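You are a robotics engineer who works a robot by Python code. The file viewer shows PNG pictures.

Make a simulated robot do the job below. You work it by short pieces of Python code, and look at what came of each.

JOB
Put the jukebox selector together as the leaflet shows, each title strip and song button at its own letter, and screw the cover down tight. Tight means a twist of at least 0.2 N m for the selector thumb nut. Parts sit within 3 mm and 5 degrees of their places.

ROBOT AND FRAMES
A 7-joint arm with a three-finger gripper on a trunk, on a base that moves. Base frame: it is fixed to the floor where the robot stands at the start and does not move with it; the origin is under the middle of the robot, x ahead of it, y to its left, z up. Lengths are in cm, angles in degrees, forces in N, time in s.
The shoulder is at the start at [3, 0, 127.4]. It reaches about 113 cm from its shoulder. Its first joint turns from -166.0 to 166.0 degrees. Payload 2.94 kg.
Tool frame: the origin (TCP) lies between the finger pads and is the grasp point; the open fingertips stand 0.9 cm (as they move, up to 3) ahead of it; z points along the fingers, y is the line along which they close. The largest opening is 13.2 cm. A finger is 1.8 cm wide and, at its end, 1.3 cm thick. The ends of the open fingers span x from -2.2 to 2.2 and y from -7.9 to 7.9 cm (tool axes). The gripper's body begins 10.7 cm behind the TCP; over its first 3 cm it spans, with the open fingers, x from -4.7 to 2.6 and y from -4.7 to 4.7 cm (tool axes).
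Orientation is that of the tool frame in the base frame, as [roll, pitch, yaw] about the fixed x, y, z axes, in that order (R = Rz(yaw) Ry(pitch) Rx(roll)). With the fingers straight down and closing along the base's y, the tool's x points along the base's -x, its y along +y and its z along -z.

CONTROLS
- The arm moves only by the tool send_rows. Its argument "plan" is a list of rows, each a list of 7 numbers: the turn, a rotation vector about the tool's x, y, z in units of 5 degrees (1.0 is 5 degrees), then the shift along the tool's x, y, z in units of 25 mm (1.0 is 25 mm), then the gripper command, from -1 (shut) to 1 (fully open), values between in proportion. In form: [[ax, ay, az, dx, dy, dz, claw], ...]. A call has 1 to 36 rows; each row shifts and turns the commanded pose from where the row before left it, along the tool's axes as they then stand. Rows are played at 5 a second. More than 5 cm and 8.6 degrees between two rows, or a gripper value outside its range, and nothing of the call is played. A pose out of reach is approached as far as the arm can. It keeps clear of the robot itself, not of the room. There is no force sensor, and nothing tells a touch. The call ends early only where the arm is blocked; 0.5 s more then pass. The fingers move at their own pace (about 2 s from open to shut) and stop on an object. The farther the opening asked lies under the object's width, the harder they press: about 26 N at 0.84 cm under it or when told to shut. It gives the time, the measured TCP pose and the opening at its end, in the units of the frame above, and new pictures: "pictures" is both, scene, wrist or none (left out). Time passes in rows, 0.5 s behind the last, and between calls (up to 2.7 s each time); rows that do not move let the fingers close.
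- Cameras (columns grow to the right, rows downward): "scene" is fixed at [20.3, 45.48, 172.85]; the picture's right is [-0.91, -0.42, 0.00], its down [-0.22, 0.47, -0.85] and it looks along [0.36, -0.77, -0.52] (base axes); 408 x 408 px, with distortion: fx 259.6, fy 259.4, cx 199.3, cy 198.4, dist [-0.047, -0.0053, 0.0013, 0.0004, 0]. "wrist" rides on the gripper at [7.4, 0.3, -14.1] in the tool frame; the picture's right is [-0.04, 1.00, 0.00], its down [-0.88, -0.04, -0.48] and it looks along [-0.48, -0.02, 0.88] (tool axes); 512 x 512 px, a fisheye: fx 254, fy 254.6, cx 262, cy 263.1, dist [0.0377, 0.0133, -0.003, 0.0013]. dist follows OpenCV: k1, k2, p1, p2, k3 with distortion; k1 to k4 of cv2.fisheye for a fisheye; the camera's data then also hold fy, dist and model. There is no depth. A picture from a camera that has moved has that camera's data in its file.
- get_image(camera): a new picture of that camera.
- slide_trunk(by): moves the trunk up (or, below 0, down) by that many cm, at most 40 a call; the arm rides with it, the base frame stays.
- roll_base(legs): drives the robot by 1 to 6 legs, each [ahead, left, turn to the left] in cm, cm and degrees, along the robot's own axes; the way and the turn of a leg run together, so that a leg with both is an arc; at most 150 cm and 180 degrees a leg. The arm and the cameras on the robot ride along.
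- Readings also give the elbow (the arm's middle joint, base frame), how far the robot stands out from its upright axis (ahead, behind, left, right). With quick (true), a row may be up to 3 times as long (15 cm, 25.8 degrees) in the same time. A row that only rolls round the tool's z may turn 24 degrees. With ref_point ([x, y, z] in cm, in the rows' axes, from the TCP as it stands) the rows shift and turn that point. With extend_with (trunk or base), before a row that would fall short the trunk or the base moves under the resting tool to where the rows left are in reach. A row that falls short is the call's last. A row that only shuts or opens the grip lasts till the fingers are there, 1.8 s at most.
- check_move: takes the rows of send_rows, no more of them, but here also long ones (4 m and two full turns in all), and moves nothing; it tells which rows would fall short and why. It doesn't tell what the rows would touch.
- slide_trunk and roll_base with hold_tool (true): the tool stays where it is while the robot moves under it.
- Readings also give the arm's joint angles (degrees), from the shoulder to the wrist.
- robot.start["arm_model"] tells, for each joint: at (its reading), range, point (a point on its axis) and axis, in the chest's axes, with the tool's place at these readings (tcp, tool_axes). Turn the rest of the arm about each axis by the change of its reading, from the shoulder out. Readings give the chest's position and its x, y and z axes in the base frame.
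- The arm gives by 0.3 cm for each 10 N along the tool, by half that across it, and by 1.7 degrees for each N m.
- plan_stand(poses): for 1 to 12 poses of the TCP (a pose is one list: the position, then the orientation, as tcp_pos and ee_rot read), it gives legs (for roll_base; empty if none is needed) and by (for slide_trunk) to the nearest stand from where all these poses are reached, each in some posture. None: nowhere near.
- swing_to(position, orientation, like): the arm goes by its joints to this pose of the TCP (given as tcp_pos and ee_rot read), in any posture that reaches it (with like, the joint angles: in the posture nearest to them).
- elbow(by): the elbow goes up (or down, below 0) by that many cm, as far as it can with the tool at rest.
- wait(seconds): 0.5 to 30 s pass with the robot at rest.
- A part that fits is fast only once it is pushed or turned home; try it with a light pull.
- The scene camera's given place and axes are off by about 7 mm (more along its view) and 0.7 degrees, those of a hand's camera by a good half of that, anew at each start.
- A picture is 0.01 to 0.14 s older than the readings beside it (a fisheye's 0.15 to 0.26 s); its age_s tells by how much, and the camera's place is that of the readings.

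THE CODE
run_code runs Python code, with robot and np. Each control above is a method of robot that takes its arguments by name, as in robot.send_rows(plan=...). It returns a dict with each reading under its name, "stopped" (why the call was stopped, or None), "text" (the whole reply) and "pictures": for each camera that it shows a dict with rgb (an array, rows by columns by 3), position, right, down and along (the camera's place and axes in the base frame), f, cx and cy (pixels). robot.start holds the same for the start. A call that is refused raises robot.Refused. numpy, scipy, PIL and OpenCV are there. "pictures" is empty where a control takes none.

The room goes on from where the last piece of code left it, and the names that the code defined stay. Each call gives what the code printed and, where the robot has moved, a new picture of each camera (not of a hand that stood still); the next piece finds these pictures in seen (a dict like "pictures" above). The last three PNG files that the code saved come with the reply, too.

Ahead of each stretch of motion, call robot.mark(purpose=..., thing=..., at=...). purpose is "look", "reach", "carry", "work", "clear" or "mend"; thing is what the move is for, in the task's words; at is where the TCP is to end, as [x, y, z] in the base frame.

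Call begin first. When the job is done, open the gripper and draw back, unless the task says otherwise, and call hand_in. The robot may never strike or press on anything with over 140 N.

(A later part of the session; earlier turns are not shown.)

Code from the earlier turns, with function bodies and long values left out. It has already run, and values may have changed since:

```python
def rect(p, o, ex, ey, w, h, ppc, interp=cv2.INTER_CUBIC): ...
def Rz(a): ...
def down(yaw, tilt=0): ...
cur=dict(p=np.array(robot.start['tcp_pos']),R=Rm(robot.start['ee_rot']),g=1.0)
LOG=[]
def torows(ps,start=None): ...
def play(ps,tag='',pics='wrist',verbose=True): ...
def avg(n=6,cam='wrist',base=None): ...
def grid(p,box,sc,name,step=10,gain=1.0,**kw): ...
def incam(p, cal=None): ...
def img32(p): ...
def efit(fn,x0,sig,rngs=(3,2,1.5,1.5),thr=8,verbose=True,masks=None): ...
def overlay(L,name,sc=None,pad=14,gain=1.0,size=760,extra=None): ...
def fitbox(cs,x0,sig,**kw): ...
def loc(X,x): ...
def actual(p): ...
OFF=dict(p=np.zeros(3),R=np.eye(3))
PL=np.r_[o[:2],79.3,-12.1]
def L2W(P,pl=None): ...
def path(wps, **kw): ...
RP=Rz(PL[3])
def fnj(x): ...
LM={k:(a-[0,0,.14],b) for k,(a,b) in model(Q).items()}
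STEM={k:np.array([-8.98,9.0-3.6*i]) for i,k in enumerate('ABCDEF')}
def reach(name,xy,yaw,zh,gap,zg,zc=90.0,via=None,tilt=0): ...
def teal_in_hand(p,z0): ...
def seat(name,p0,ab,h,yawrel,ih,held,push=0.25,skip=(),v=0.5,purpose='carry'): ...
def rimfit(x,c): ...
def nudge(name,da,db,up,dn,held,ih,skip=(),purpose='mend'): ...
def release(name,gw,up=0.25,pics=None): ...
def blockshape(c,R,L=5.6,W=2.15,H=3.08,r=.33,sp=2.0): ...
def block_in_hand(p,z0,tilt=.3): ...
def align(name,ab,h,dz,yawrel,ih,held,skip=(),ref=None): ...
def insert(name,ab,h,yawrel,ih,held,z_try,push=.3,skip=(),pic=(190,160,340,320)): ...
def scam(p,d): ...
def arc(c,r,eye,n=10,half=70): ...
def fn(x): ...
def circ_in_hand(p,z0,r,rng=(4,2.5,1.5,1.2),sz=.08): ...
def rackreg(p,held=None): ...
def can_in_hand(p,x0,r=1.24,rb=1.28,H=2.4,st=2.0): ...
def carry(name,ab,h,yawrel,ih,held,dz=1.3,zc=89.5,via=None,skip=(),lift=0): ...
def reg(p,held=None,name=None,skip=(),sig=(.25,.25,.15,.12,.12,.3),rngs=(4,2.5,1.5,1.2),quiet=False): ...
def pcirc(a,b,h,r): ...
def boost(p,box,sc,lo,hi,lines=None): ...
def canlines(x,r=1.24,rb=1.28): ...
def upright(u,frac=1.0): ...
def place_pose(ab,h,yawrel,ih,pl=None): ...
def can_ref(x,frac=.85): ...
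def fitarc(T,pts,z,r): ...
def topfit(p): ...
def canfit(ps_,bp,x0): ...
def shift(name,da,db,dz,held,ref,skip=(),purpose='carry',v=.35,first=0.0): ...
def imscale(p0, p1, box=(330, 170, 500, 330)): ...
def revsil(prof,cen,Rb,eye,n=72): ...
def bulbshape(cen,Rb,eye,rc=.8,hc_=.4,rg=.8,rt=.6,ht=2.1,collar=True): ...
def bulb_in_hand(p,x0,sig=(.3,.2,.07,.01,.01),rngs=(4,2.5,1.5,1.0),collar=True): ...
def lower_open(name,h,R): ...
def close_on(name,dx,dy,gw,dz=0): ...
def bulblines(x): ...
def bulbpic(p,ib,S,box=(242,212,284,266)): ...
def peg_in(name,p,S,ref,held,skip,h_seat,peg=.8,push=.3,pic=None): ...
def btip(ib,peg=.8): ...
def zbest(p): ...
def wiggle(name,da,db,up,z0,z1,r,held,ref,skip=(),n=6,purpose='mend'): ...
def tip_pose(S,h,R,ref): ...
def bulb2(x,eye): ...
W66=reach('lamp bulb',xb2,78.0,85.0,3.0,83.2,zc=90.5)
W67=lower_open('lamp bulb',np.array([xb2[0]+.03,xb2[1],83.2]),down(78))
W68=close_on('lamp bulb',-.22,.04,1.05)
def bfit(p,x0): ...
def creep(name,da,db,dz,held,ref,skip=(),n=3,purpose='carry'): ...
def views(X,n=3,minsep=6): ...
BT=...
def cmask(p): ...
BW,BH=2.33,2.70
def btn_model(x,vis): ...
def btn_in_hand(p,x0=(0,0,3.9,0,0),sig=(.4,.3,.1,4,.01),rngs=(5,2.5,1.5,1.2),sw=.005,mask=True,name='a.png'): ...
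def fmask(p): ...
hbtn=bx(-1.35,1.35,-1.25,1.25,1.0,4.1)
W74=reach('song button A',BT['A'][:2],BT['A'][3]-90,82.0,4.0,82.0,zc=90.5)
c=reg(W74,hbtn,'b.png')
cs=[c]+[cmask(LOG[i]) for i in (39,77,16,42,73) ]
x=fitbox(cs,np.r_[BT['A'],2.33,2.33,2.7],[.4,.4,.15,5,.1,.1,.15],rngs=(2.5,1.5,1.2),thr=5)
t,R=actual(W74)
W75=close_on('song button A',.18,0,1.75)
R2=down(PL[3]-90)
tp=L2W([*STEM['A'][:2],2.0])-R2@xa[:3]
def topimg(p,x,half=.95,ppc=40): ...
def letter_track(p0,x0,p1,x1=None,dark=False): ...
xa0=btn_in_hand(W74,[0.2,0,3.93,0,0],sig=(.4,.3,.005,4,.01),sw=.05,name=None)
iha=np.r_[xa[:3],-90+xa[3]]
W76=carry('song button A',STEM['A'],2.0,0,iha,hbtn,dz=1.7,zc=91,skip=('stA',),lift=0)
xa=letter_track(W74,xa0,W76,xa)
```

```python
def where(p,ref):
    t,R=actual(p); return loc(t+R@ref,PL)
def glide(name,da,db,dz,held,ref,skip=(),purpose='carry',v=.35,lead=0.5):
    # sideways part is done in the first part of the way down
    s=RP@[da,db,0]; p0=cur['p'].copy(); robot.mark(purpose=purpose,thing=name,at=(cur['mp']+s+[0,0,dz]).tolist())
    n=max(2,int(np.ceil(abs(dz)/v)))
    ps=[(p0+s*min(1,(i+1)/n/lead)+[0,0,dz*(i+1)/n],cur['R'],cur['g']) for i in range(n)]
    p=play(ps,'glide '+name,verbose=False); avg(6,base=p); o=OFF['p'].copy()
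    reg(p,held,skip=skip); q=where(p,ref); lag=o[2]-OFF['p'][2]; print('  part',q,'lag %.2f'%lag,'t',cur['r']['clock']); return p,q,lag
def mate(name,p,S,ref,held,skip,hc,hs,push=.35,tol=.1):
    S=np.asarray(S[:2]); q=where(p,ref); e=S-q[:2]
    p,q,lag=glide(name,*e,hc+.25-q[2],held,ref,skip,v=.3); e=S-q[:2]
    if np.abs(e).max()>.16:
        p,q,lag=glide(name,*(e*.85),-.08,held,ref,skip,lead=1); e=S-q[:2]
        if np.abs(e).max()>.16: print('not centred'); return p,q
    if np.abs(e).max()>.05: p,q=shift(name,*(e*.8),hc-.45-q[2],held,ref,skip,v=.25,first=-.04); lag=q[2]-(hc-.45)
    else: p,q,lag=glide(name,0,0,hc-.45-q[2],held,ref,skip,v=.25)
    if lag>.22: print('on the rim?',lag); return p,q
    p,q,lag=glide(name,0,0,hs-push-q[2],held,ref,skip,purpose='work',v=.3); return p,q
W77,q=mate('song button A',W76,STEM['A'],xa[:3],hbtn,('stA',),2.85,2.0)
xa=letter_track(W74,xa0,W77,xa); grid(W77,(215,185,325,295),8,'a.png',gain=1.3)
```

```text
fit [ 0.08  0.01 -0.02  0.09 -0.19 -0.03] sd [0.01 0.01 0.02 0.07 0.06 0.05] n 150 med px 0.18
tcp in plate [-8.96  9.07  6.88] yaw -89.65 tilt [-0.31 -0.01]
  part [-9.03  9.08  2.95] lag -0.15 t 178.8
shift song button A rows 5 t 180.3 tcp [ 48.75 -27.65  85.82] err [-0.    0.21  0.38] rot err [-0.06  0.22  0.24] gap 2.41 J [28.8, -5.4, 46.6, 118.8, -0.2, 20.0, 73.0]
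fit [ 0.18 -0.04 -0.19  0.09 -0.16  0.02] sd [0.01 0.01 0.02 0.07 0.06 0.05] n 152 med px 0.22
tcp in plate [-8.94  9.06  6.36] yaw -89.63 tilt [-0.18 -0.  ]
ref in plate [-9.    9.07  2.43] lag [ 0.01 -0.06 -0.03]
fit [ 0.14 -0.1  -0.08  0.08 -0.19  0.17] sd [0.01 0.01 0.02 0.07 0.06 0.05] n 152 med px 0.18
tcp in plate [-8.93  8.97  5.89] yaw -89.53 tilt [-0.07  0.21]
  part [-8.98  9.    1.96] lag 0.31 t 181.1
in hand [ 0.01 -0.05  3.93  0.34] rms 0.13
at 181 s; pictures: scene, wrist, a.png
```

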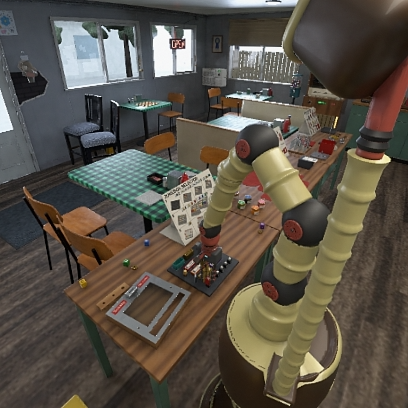

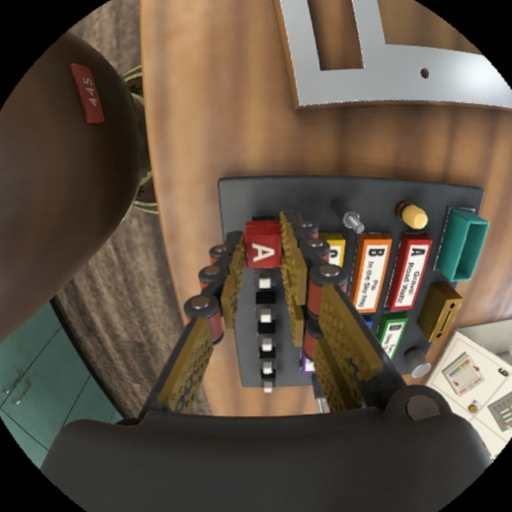

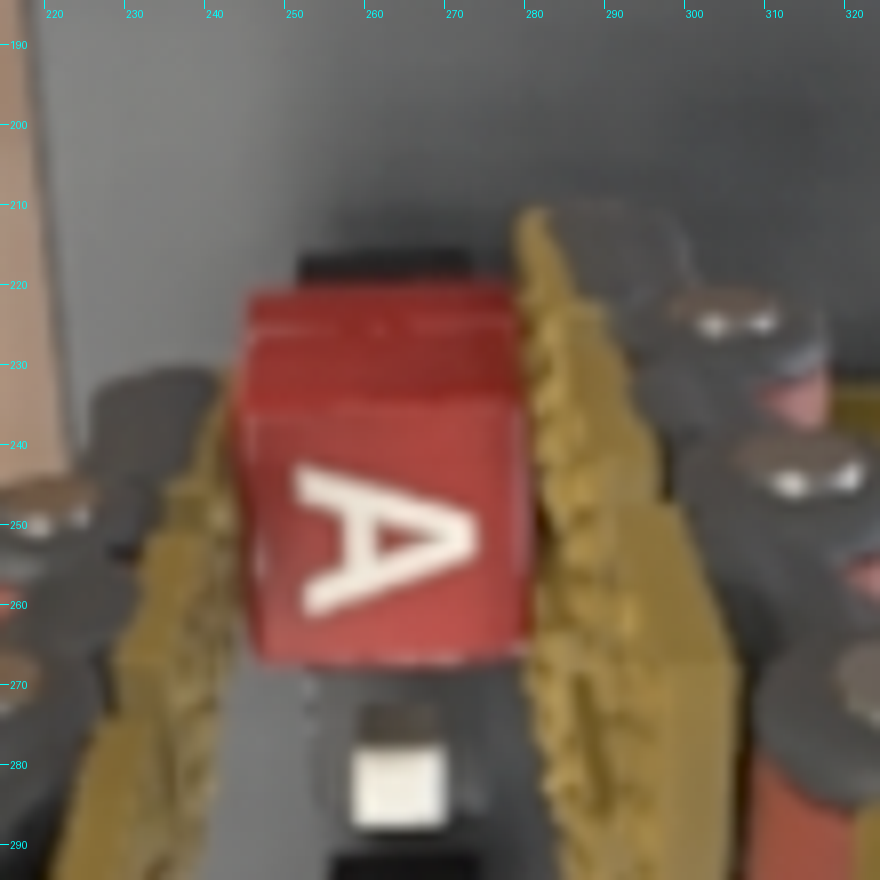

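```python
def btn_reach(k,yaw,via=None,zc=90.5):
    p=reach('song button '+k,BT[k][:2],yaw,81.9,4.0,81.9,zc=zc,via=via)
    z=(actual(p)[0][2]+p['tcp'][2])/2-78.1
    x=btn_in_hand(p,[0,0,z,0,0]); print('z by pose',round(z,2))
    zz=.5*(x[2]+.11)+.5*(z-.1)
    x=btn_in_hand(p,[x[0]-.43*(zz-x[2]),x[1],zz,x[3],0],sig=(.3,.3,.005,4,.01),rngs=(2,1.5,1.2),sw=.05); return p,x
LM.pop('stA')
release('song button A',3.4,up=.3)
W78,xb0=btn_reach('B',BT['B'][3]-90)
```

```text
release song button A rows 2 t 182.2 tcp [ 48.96 -27.82  85.33] err [0.21 0.04 0.38] rot err [0.12 0.08 0.14] gap 3.43 J [29.1, -4.7, 47.2, 118.4, 0.2, 19.1, 72.4]
over song button B rows 14 t 185.5 tcp [ 58.98 -61.43  81.98] err [ 0.01 -0.08  0.38] rot err [-0.08  0.12 -0.19] gap 4.06 J [51.5, 32.6, 32.7, 75.0, -0.1, 39.5, 49.0]
fit [ 0.35 -0.29  3.78 -0.38 -0.    2.33  2.7 ] sd [0.02 0.01 0.05 0.42 0.01 0.   0.  ] n 66 med px 0.24
z by pose 3.9
fit [ 0.31 -0.3   3.84 -0.4  -0.    2.36  2.69] sd [0.01 0.01 0.   0.41 0.01 0.01 0.03] n 66 med px 0.18
at 186 s; pictures: scene, wrist, a.png
```

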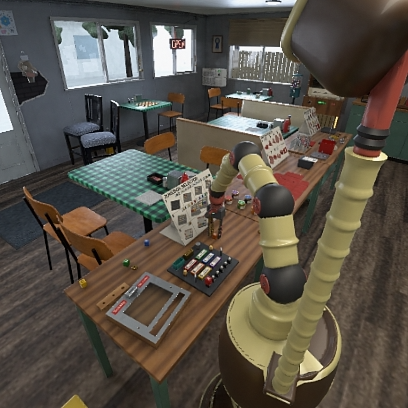

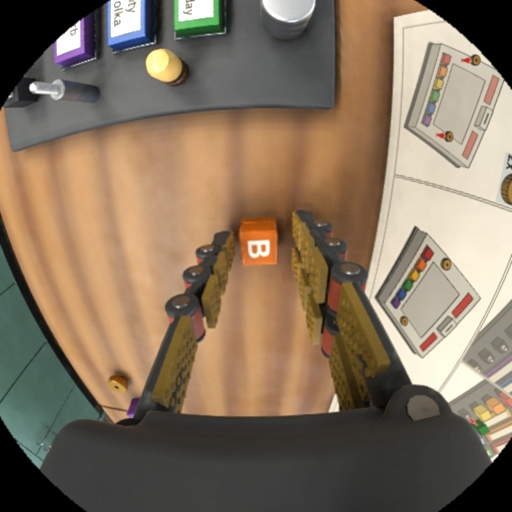

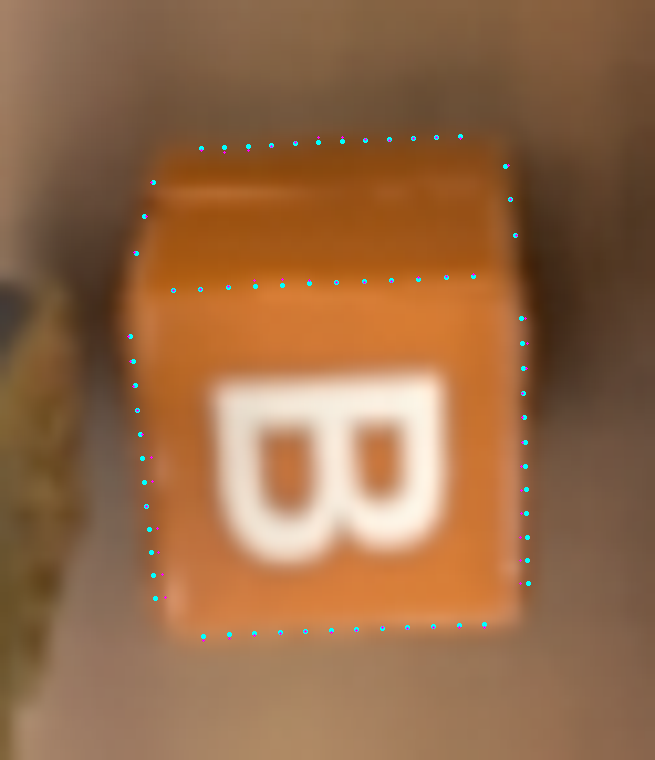

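```python
def btn_take(k,p0,x0,side,dark=False,via=None,zc=91):
    nm='song button '+k; dx,dy=x0[0]*.9,(x0[1]+.04)*.9
    if max(abs(dx),abs(dy))<.16: dx=dy=0
    p=close_on(nm,dx,dy,1.75)
    x=np.array(x0); x[0]-=dx; x[1]=-.04; x=letter_track(p0,x0,p,x,dark=dark)
    if abs(cur['gap']-2.4)>.15 or abs(x[0])>.4: print('odd grip'); return p,x
    p=carry(nm,STEM[k],2.0,0,np.r_[x[:3],side+x[3]],hbtn,dz=1.7,zc=zc,skip=('st'+k,),via=via)
    x=letter_track(p0,x0,p,x,dark=dark); return p,x
W79,xb=btn_take('B',W78,xb0,-90)
```

```text
grip song button B rows 4 t 187.5 tcp [ 58.87 -61.06  82.07] err [ 0.08 -0.03  0.47] rot err [-0.06  0.21 -0.09] gap 2.4 J [51.3, 32.1, 32.9, 75.5, -0.1, 39.2, 49.2]
in hand [-0.07 -0.02  3.84  0.04] rms 0.08
low song button B rows 14 t 190.7 tcp [ 48.2  -31.23  87.02] err [-0.    0.15  0.34] rot err [-0.17  0.14  0.16] gap 2.4 J [34.5, -5.3, 45.3, 117.6, -0.3, 22.2, 67.8]
fit [ 0.22 -0.18  0.02  0.11 -0.03 -0.  ] sd [0.01 0.01 0.02 0.07 0.06 0.05] n 176 med px 0.18
tcp in plate [-8.76  5.36  7.67] yaw -90.16 tilt [-0.24 -0.11]
part in plate [-8.79  5.28  3.83] goal [-8.98  5.4 ] 2.0
in hand [-0.07 -0.02  3.84  0.06] rms 0.08
at 191 s; pictures: scene, wrist, a.png
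```

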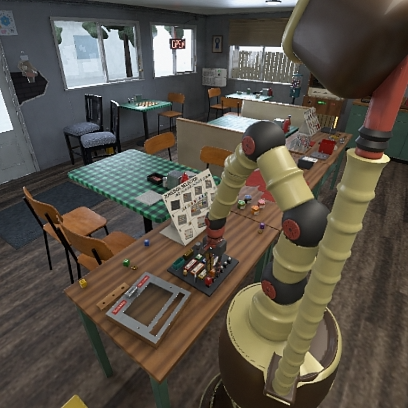

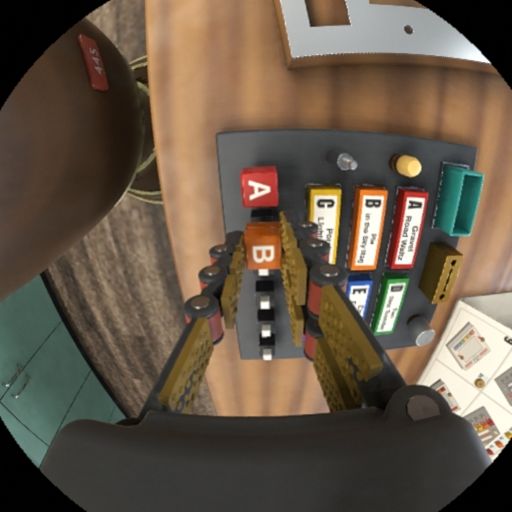

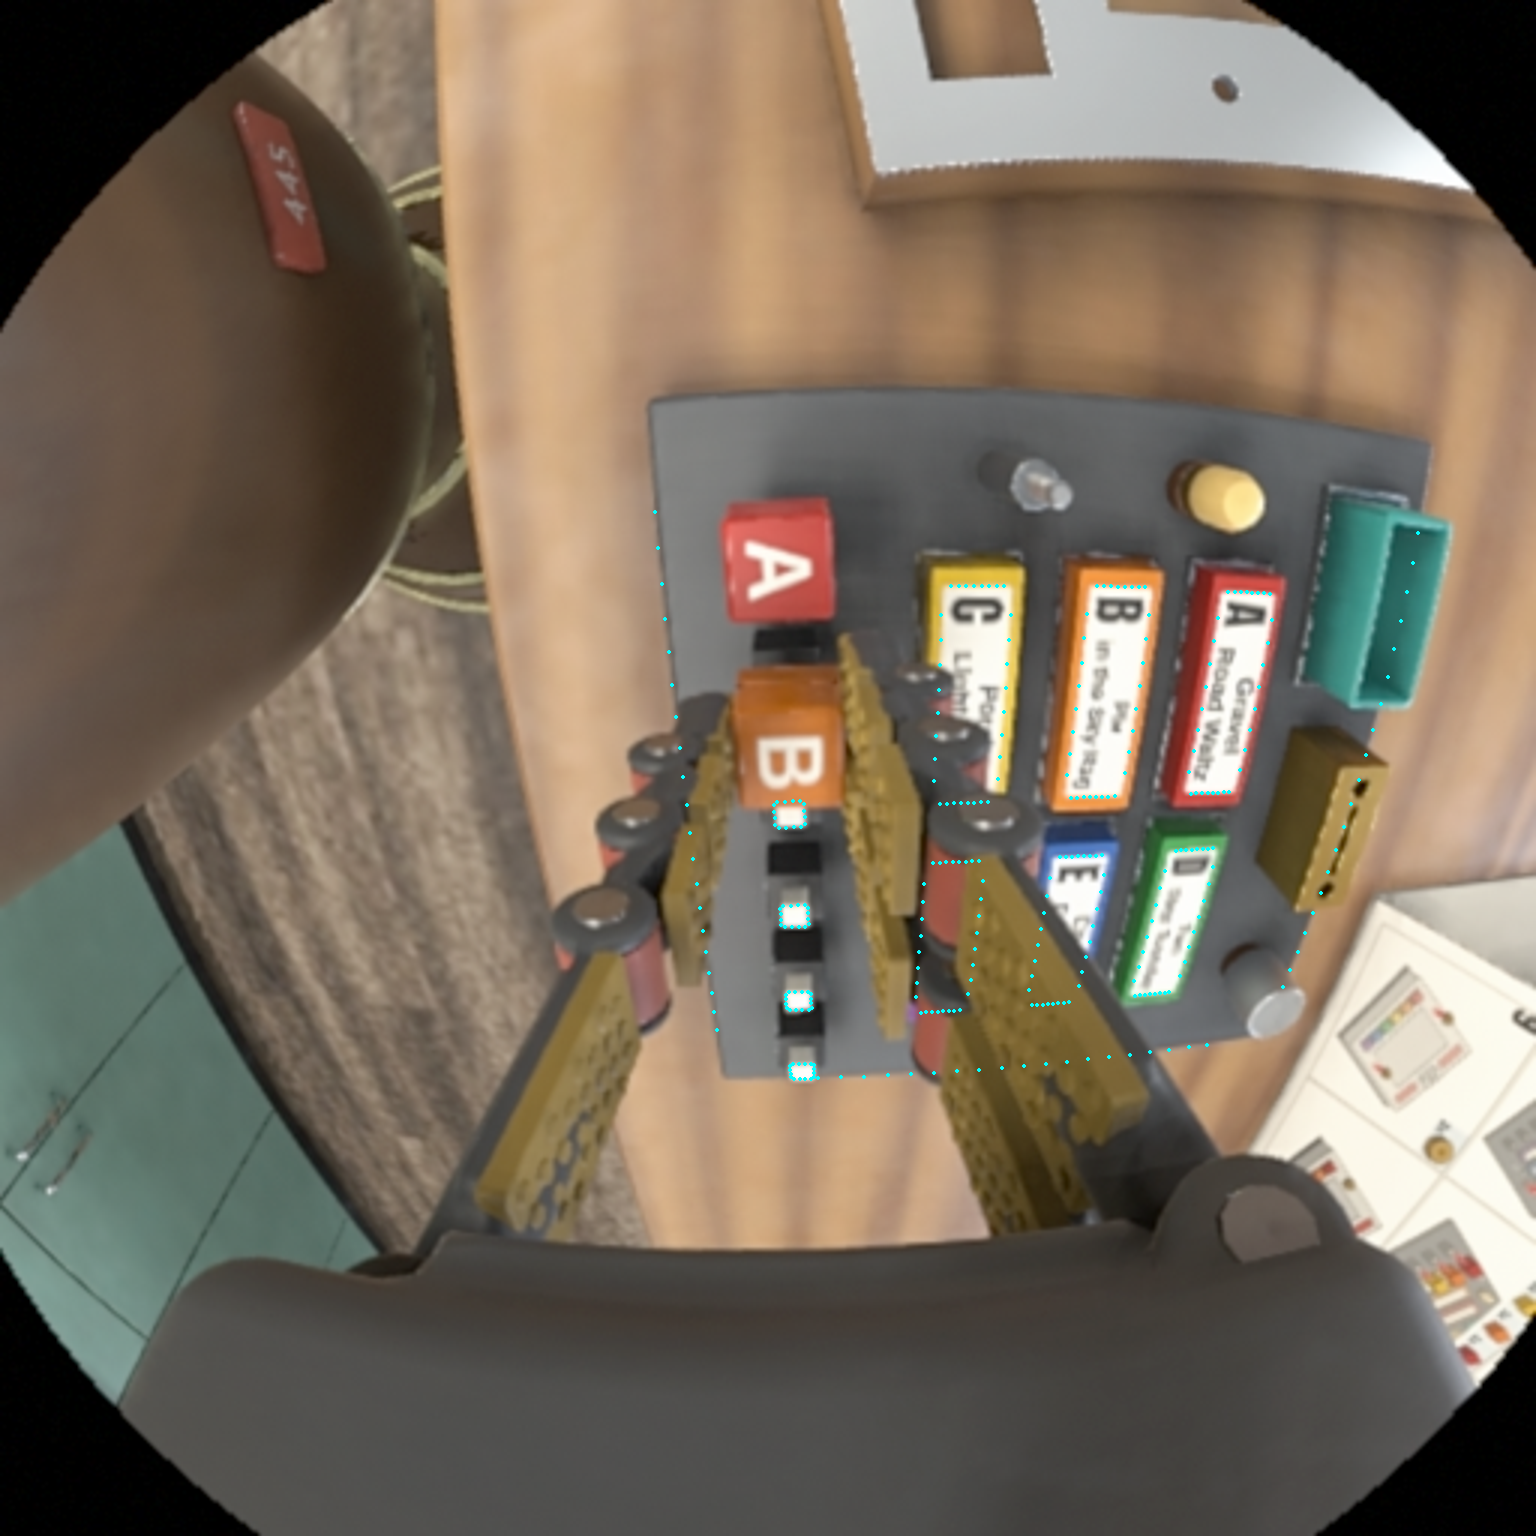

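```python
W80,q=mate('song button B',W79,STEM['B'],xb[:3],hbtn,('stB',),2.85,2.0)
grid(W80,(215,155,325,295),7,'a.png',gain=1.3)
# reach check for C
def chk(wps,start=None):
    ps=path(wps,blend=4,start=start); rows=torows(ps); 
    return [robot.check_move(plan=torows(ps[:36]))['text'],len(ps)]
print(chk([(cur['p']+[0,0,5.5],None,None),([100.4,-4.9,90],down(-110.3),None),([100.4,-4.9,81.6],None,None)]))
```

```text
fit [ 0.03  0.02 -0.08  0.12 -0.04 -0.07] sd [0.01 0.01 0.02 0.07 0.06 0.05] n 179 med px 0.17
tcp in plate [-9.04  5.54  6.85] yaw -90.12 tilt [-0.07 -0.17]
  part [-9.06  5.46  3.01] lag -0.09 t 191.7
shift song button B rows 5 t 193.0 tcp [ 47.98 -31.09  85.67] err [-0.12  0.19  0.32] rot err [-0.2   0.04  0.16] gap 2.4 J [34.3, -4.1, 46.5, 117.2, -0.3, 20.2, 68.0]
fit [ 0.18  0.07  0.05  0.09 -0.02 -0.08] sd [0.01 0.01 0.02 0.07 0.06 0.04] n 178 med px 0.14
tcp in plate [-8.94  5.55  6.29] yaw -90.12 tilt [-0.08 -0.1 ]
ref in plate [-8.96  5.47  2.44] lag [-0.04 -0.05 -0.04]
fit [ 0.11 -0.1  -0.17  0.13 -0.15 -0.21] sd [0.01 0.01 0.02 0.07 0.06 0.05] n 175 med px 0.15
tcp in plate [-8.91  5.53  5.87] yaw -90.12 tilt [ 0.05 -0.12]
  part [-8.92  5.45  2.03] lag 0.38 t 193.8
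['every row is in reach', 20]
at 194 s; pictures: scene, wrist, a.png
```

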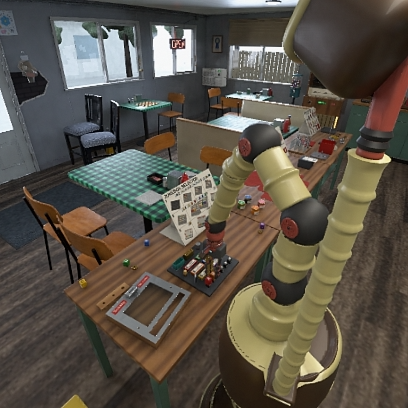

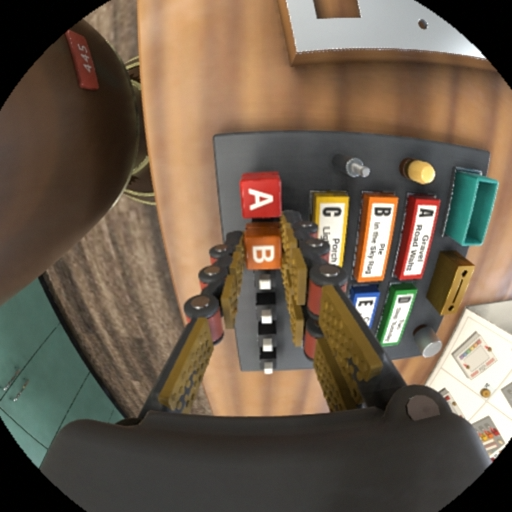

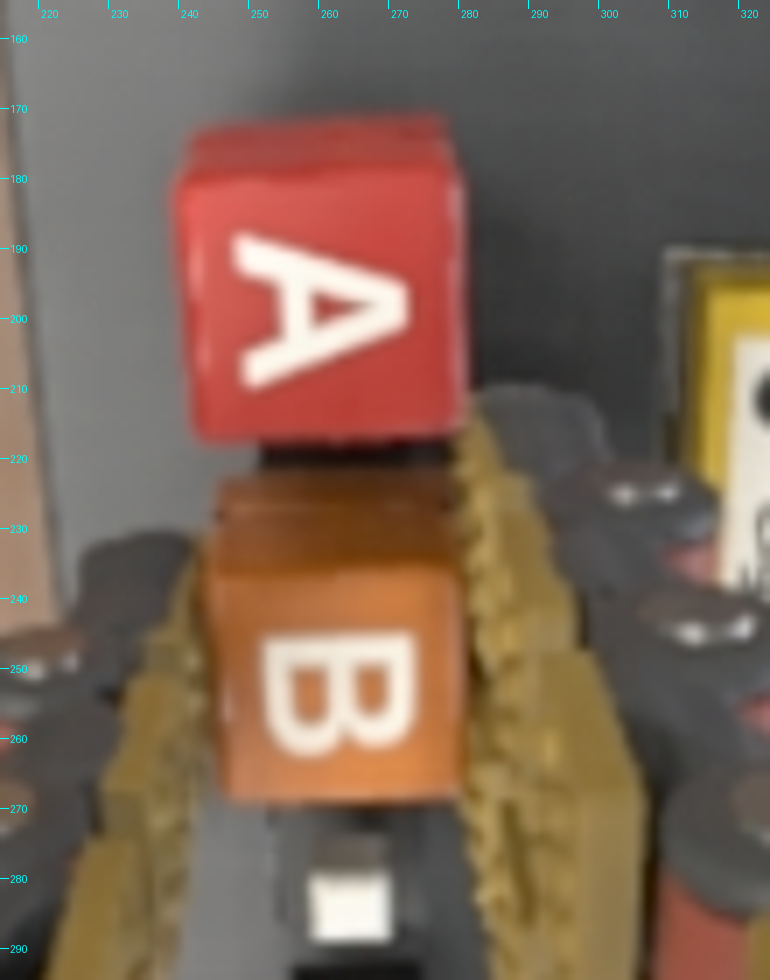

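```python
def btn_take(k,p0,x0,side,dark=False,via=None,zc=91,pre=(-.2,.1)):
    nm='song button '+k; dx,dy=x0[0]*.8,(x0[1]+.04)*.8
    if max(abs(dx),abs(dy))<.16: dx=dy=0
    p=close_on(nm,dx,dy,1.75)
    x=np.array(x0); x[0]-=dx; x[1]=-.04; x=letter_track(p0,x0,p,x,dark=dark)
    if abs(cur['gap']-2.4)>.15 or abs(x[0])>.4: print('odd grip'); return p,x
    p=carry(nm,STEM[k]+pre,2.0,0,np.r_[x[:3],side+x[3]],hbtn,dz=1.5,zc=zc,skip=('st'+k,),via=via)
    x=letter_track(p0,x0,p,x,dark=dark); return p,x
cs=[cmask(p) for p in (W66,W67,W68)]
x=fitbox(cs,np.r_[BT['C'][:2],80.8,BT['C'][3],2.35,2.35,2.7],[.4,.4,.03,5,.03,.03,.03],rngs=(3,2.5,1.5,1.2),thr=5); BT['C']=x[:4]
LM.pop('stB')
release('song button B',3.4,up=.35)
W81,xc0=btn_reach('C',BT['C'][3]-90)
```

```text
fit [100.52  -4.75  80.78 -20.6    2.39   2.39   2.67] sd [0.03 0.01 0.03 0.41 0.01 0.01 0.02] n 198 med px 0.39
release song button B rows 2 t 194.8 tcp [ 48.11 -31.26  85.15] err [0.01 0.02 0.24] rot err [-0.1   0.02  0.06] gap 3.46 J [34.4, -3.4, 46.9, 116.7, -0.3, 19.6, 67.9]
over song button C rows 20 t 200.0 tcp [100.38  -5.15  81.95] err [-0.19 -0.18  0.35] rot err [ 0.06 -0.13  0.2 ] gap 4.04 J [-4.3, 62.1, 14.9, 41.2, 0.1, 61.2, 114.7]
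fit [ 0.32 -0.22  3.65  0.05  0.    2.33  2.7 ] sd [0.02 0.01 0.05 0.38 0.01 0.   0.  ] n 66 med px 0.19
z by pose 3.83
fit [ 0.29 -0.22  3.74  0.05  0.    2.34  2.74] sd [0.01 0.01 0.   0.38 0.01 0.01 0.03] n 66 med px 0.16
at 200 s; pictures: scene, wrist, a.png
```

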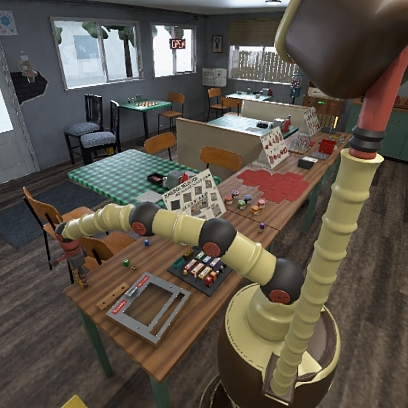

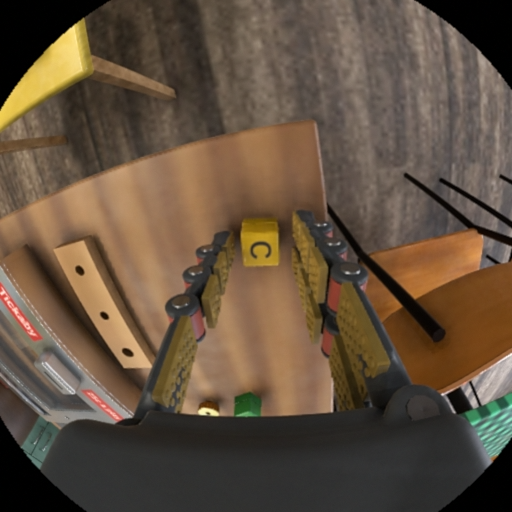

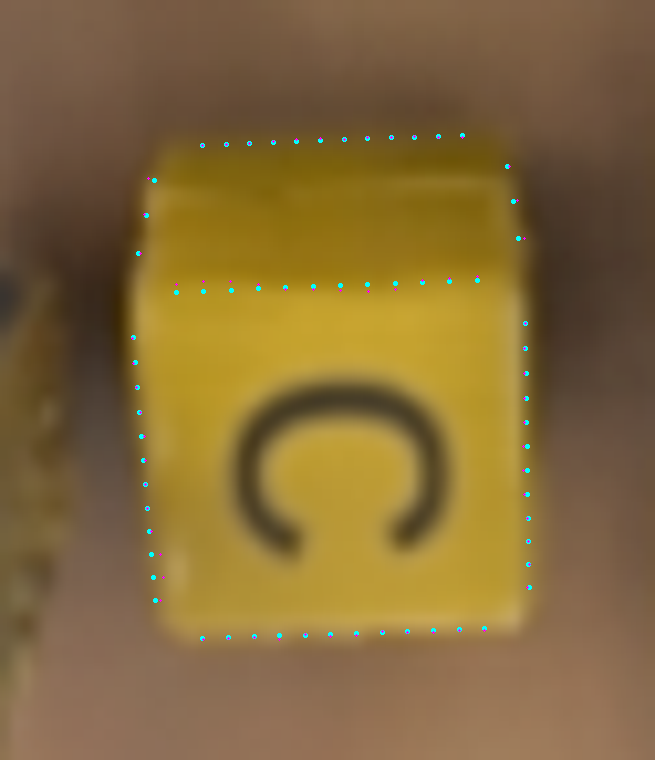

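```python
W82,xc=btn_take('C',W81,xc0,-90,dark=True)
grid(W82,(215,125,325,295),6,'a.png',gain=1.3)
```

```text
grip song button C rows 4 t 202.1 tcp [100.29  -4.79  81.84] err [-0.22 -0.08  0.24] rot err [-0.15  0.16 -0.  ] gap 2.41 J [-4.7, 62.4, 14.7, 41.0, 0.0, 61.6, 115.2]
in hand [ 0.04 -0.06  3.74  1.89] rms 0.2
low song button C rows 22 t 207.6 tcp [ 47.49 -34.81  86.9 ] err [0.19 0.07 0.52] rot err [ 0.15  0.28 -0.09] gap 2.41 J [39.6, -3.2, 45.0, 115.3, -0.4, 23.1, 61.0]
fit [ 0.03 -0.11 -0.16  0.01 -0.05 -0.09] sd [0.01 0.01 0.01 0.06 0.06 0.04] n 213 med px 0.12
tcp in plate [-8.91  1.65  7.2 ] yaw -88.42 tilt [-0.35 -0.05]
part in plate [-9.    1.68  3.46] goal [-9.18  1.9 ] 2.0
in hand [ 0.05 -0.06  3.74  2.56] rms 0.42
at 208 s; pictures: scene, wrist, a.png
```

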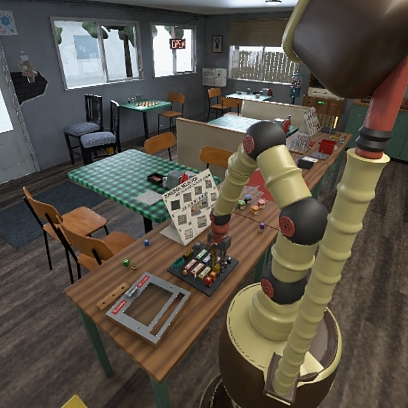

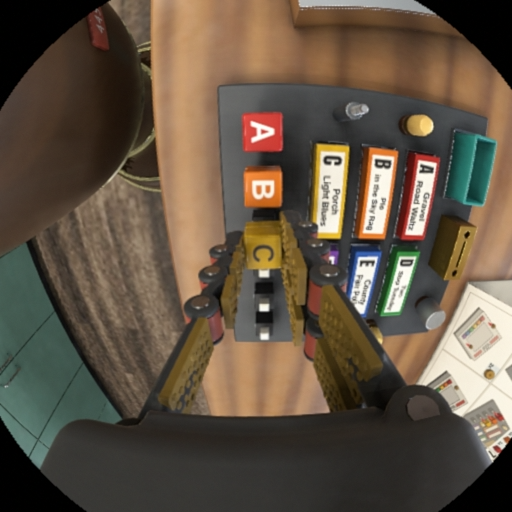

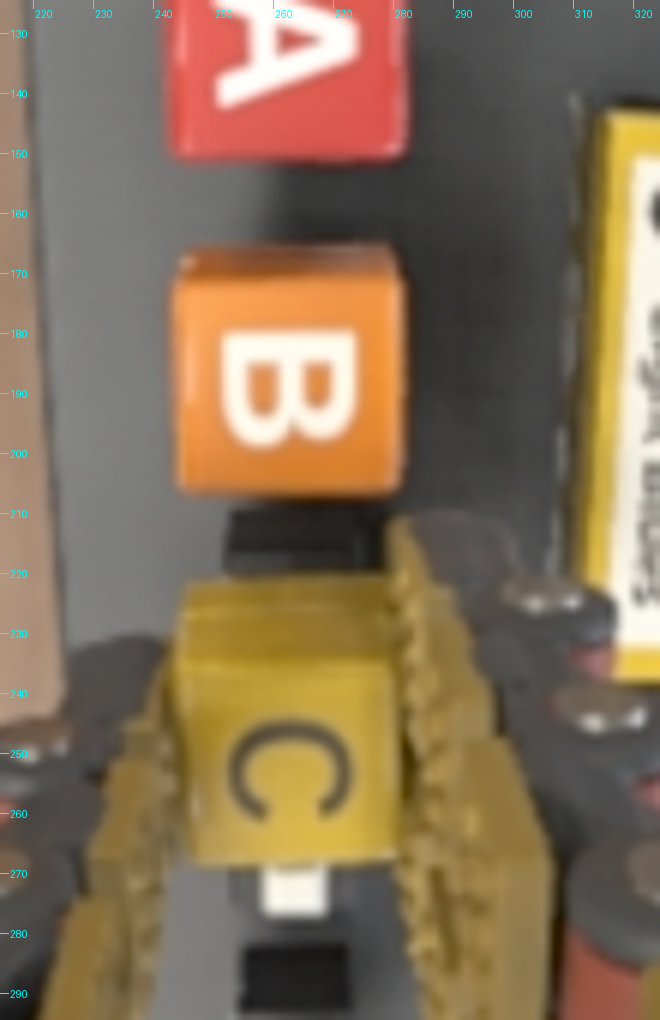

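```python
print(btn_in_hand(W82,[.05,-.06,3.74,0,0],sig=(.1,.005,.005,3,.01),rngs=(2,1.5,1.2),name=None))
def glide(name,da,db,dz,held,ref,skip=(),purpose='carry',v=.35,lead=0.5,dyaw=0):
    s=RP@[da,db,0]; p0=cur['p'].copy(); robot.mark(purpose=purpose,thing=name,at=(cur['mp']+s+[0,0,dz]).tolist())
    n=max(2,int(np.ceil(abs(dz)/v))); R=Rz(dyaw)@cur['R']
    ps=[(p0+s*min(1,(i+1)/n/lead)+[0,0,dz*(i+1)/n],R,cur['g']) for i in range(n)]
    p=play(ps,'glide '+name,verbose=False); avg(6,base=p); o=OFF['p'].copy()
    reg(p,held,skip=skip); q=where(p,ref); lag=o[2]-OFF['p'][2]; print('  part',q,'lag %.2f'%lag,'t',cur['r']['clock']); return p,q,lag
def mate(name,p,S,ref,held,skip,hc,hs,push=.35,dyaw=0):
    S=np.asarray(S[:2]); q=where(p,ref); e=S-q[:2]
    p,q,lag=glide(name,*(e*.8),hc+.25-q[2],held,ref,skip,v=.3,dyaw=dyaw); e=S-q[:2]
    if np.abs(e).max()>.16:
        p,q,lag=glide(name,*(e*.85),-.08,held,ref,skip,lead=1); e=S-q[:2]
        if np.abs(e).max()>.16: print('not centred'); return p,q
    if np.abs(e).max()>.06: p,q=shift(name,*(e*.9),hc-.45-q[2],held,ref,skip,v=.25,first=-.04); lag=q[2]-(hc-.45)
    else: p,q,lag=glide(name,0,0,hc-.45-q[2],held,ref,skip,v=.25)
    if lag>.22: print('on the rim?',lag); return p,q
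    p,q,lag=glide(name,0,0,hs-push-q[2],held,ref,skip,purpose='work',v=.3); return p,q
W83,q=mate('song button C',W82,STEM['C'],xc[:3],hbtn,('stC',),2.85,2.0,dyaw=-1.4)
grid(W83,(215,155,325,295),7,'a.png',gain=1.3)
```

```text
fit [ 0.06 -0.06  3.74  0.02  0.    2.34  2.7 ] sd [0.01 0.   0.   0.58 0.01 0.   0.  ] n 37 med px 0.32
[ 0.06 -0.06  3.74  0.02  0.    2.34  2.7 ]
fit [ 0.19 -0.07 -0.17  0.05  0.21  0.13] sd [0.01 0.01 0.01 0.06 0.05 0.04] n 217 med px 0.13
tcp in plate [-8.89  1.88  6.88] yaw -89.5 tilt [-0.13 -0.12]
  part [-8.96  1.93  3.13] lag 0.03 t 208.4
shift song button C rows 5 t 209.9 tcp [ 47.25 -34.84  85.7 ] err [-0.04  0.07  0.41] rot err [-0.02 -0.1   0.01] gap 2.41 J [39.9, -2.4, 46.0, 115.0, 0.3, 21.1, 61.3]
fit [ 0.1  -0.04 -0.12 -0.04 -0.19 -0.09] sd [0.01 0.01 0.01 0.06 0.05 0.03] n 222 med px 0.14
tcp in plate [-8.94  1.76  6.06] yaw -89.69 tilt [ 0.12 -0.09]
ref in plate [-8.99  1.81  2.31] lag [0.03 0.   0.09]
fit [ 0.   -0.02 -0.08 -0.03 -0.32 -0.18] sd [0.01 0.01 0.01 0.06 0.05 0.03] n 219 med px 0.15
tcp in plate [-8.97  1.78  5.76] yaw -89.75 tilt [ 0.1 -0. ]
  part [-9.02  1.83  2.02] lag 0.37 t 210.7
at 211 s; pictures: scene, wrist, a.png
```

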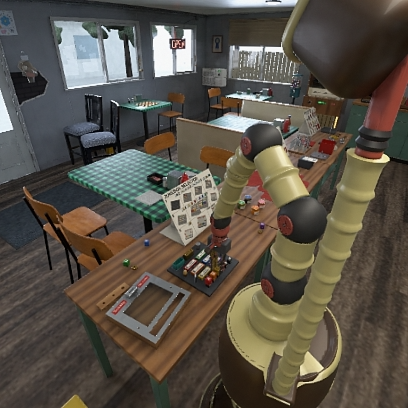

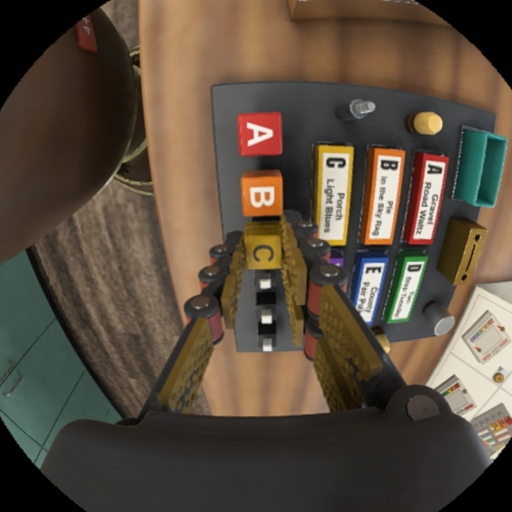

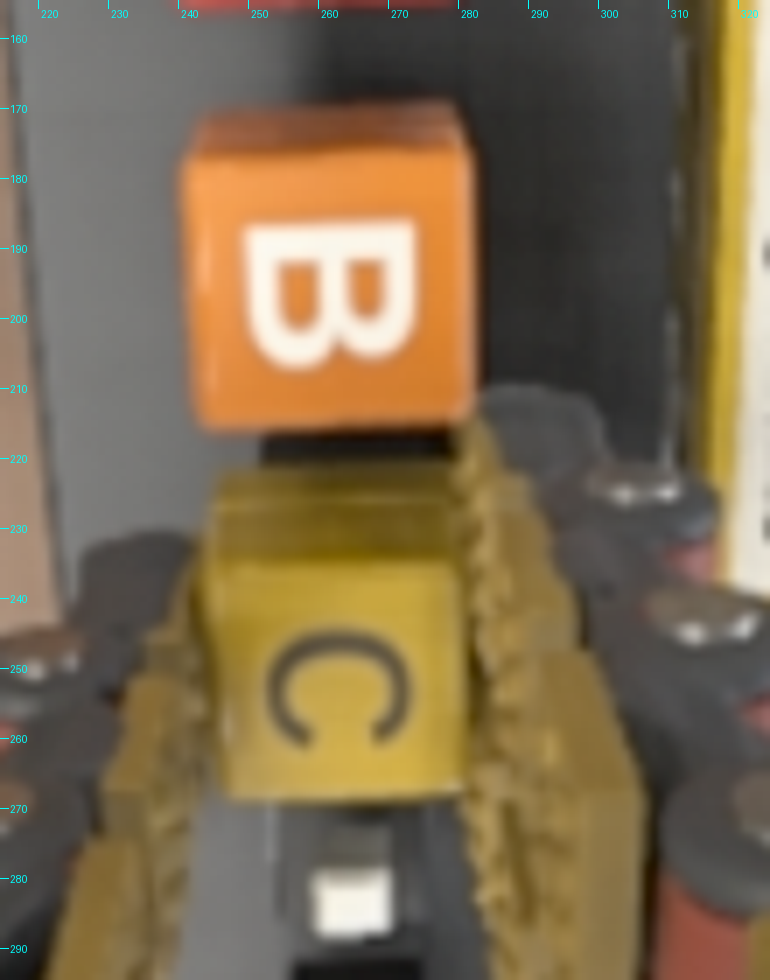

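```python
def btn_take(k,p0,x0,side,dark=False,via=None,zc=91,pre=(-.2,.1)):
    nm='song button '+k; dx,dy=x0[0]*.8,(x0[1]+.04)*.8
    if max(abs(dx),abs(dy))<.16: dx=dy=0
    p=close_on(nm,dx,dy,1.75)
    x=np.array(x0); x[0]-=dx; x[1]=-.04; x=letter_track(p0,x0,p,x,dark=dark)
    if abs(cur['gap']-2.4)>.15 or abs(x[0])>.4: print('odd grip'); return p,x
    p=carry(nm,STEM[k]+pre,2.0,0,np.r_[x[:3],side+.2],hbtn,dz=1.6,zc=zc,skip=('st'+k,),via=via)
    x=letter_track(p0,x0,p,x,dark=dark); return p,x
LM.pop('stC')
release('song button C',3.4,up=.35)
W84,xd0=btn_reach('D',BT['D'][3]+90-360)
```

```text
release song button C rows 2 t 211.6 tcp [ 47.27 -34.79  85.38] err [-0.02  0.12  0.41] rot err [0.   0.   0.01] gap 3.44 J [39.9, -2.1, 46.2, 114.8, 0.1, 21.0, 61.6]
over song button D rows 17 t 215.6 tcp [ 90.81 -23.57  81.85] err [-0.26  0.19  0.25] rot err [ 0.06  0.22 -0.11] gap 4.03 J [9.7, 45.3, 25.5, 60.0, 0.1, 48.9, 68.0]
fit [ 0.03 -0.32  3.78  1.11 -0.    2.33  2.7 ] sd [0.02 0.01 0.06 0.43 0.01 0.   0.  ] n 66 med px 0.27
z by pose 3.78
fit [ 0.01 -0.32  3.79  1.15  0.    2.35  2.65] sd [0.01 0.01 0.   0.41 0.01 0.01 0.03] n 66 med px 0.19
at 216 s; pictures: scene, wrist, a.png
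```

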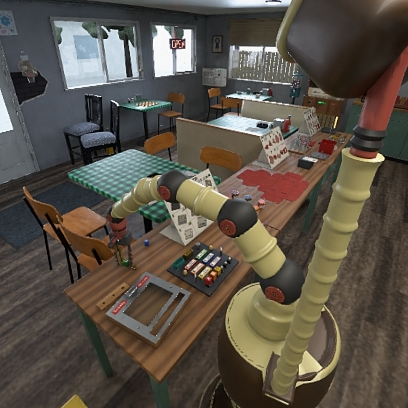

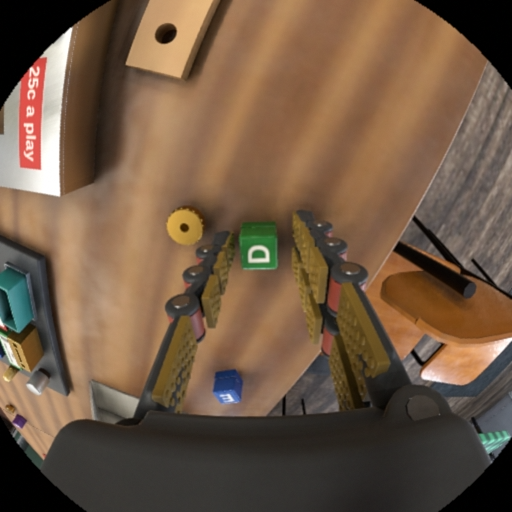

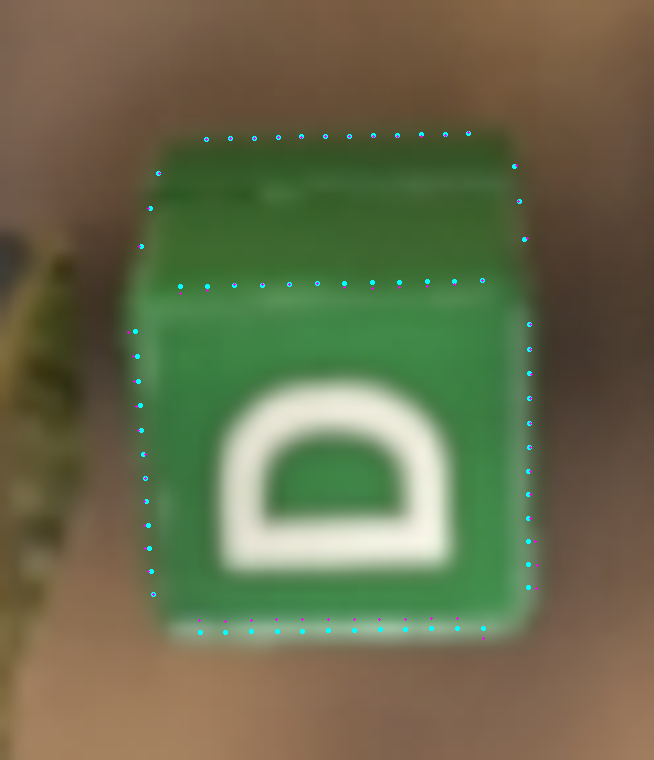

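```python
xd0[0]-=.03
W85,xd=btn_take('D',W84,xd0,90,pre=(-.1,.15))
```

```text
grip song button D rows 4 t 217.6 tcp [ 90.7  -23.53  81.76] err [-0.15  0.3   0.16] rot err [ 0.03  0.31 -0.11] gap 2.4 J [9.7, 45.1, 25.6, 60.3, 0.1, 48.8, 68.0]
in hand [-0.11 -0.04  3.79  0.39] rms 0.08
low song button D rows 26 t 223.2 tcp [ 46.34 -38.21  86.85] err [-0.2   0.21  0.32] rot err [ 0.08 -0.12  0.1 ] gap 2.4 J [44.7, -1.5, 44.3, 113.2, 0.3, 23.9, -123.2]
fit [ 0.12 -0.01  0.16  0.14  0.14 -0.1 ] sd [0.01 0.01 0.02 0.06 0.07 0.03] n 229 med px 0.15
tcp in plate [-9.03 -1.77  7.62] yaw 90.14 tilt [-0.03 -0.22]
part in plate [-8.99 -1.65  3.83] goal [-9.08 -1.65] 2.0
in hand [-0.11 -0.05  3.79 -0.1 ] rms 0.25
at 223 s; pictures: scene, wrist, a.png
```

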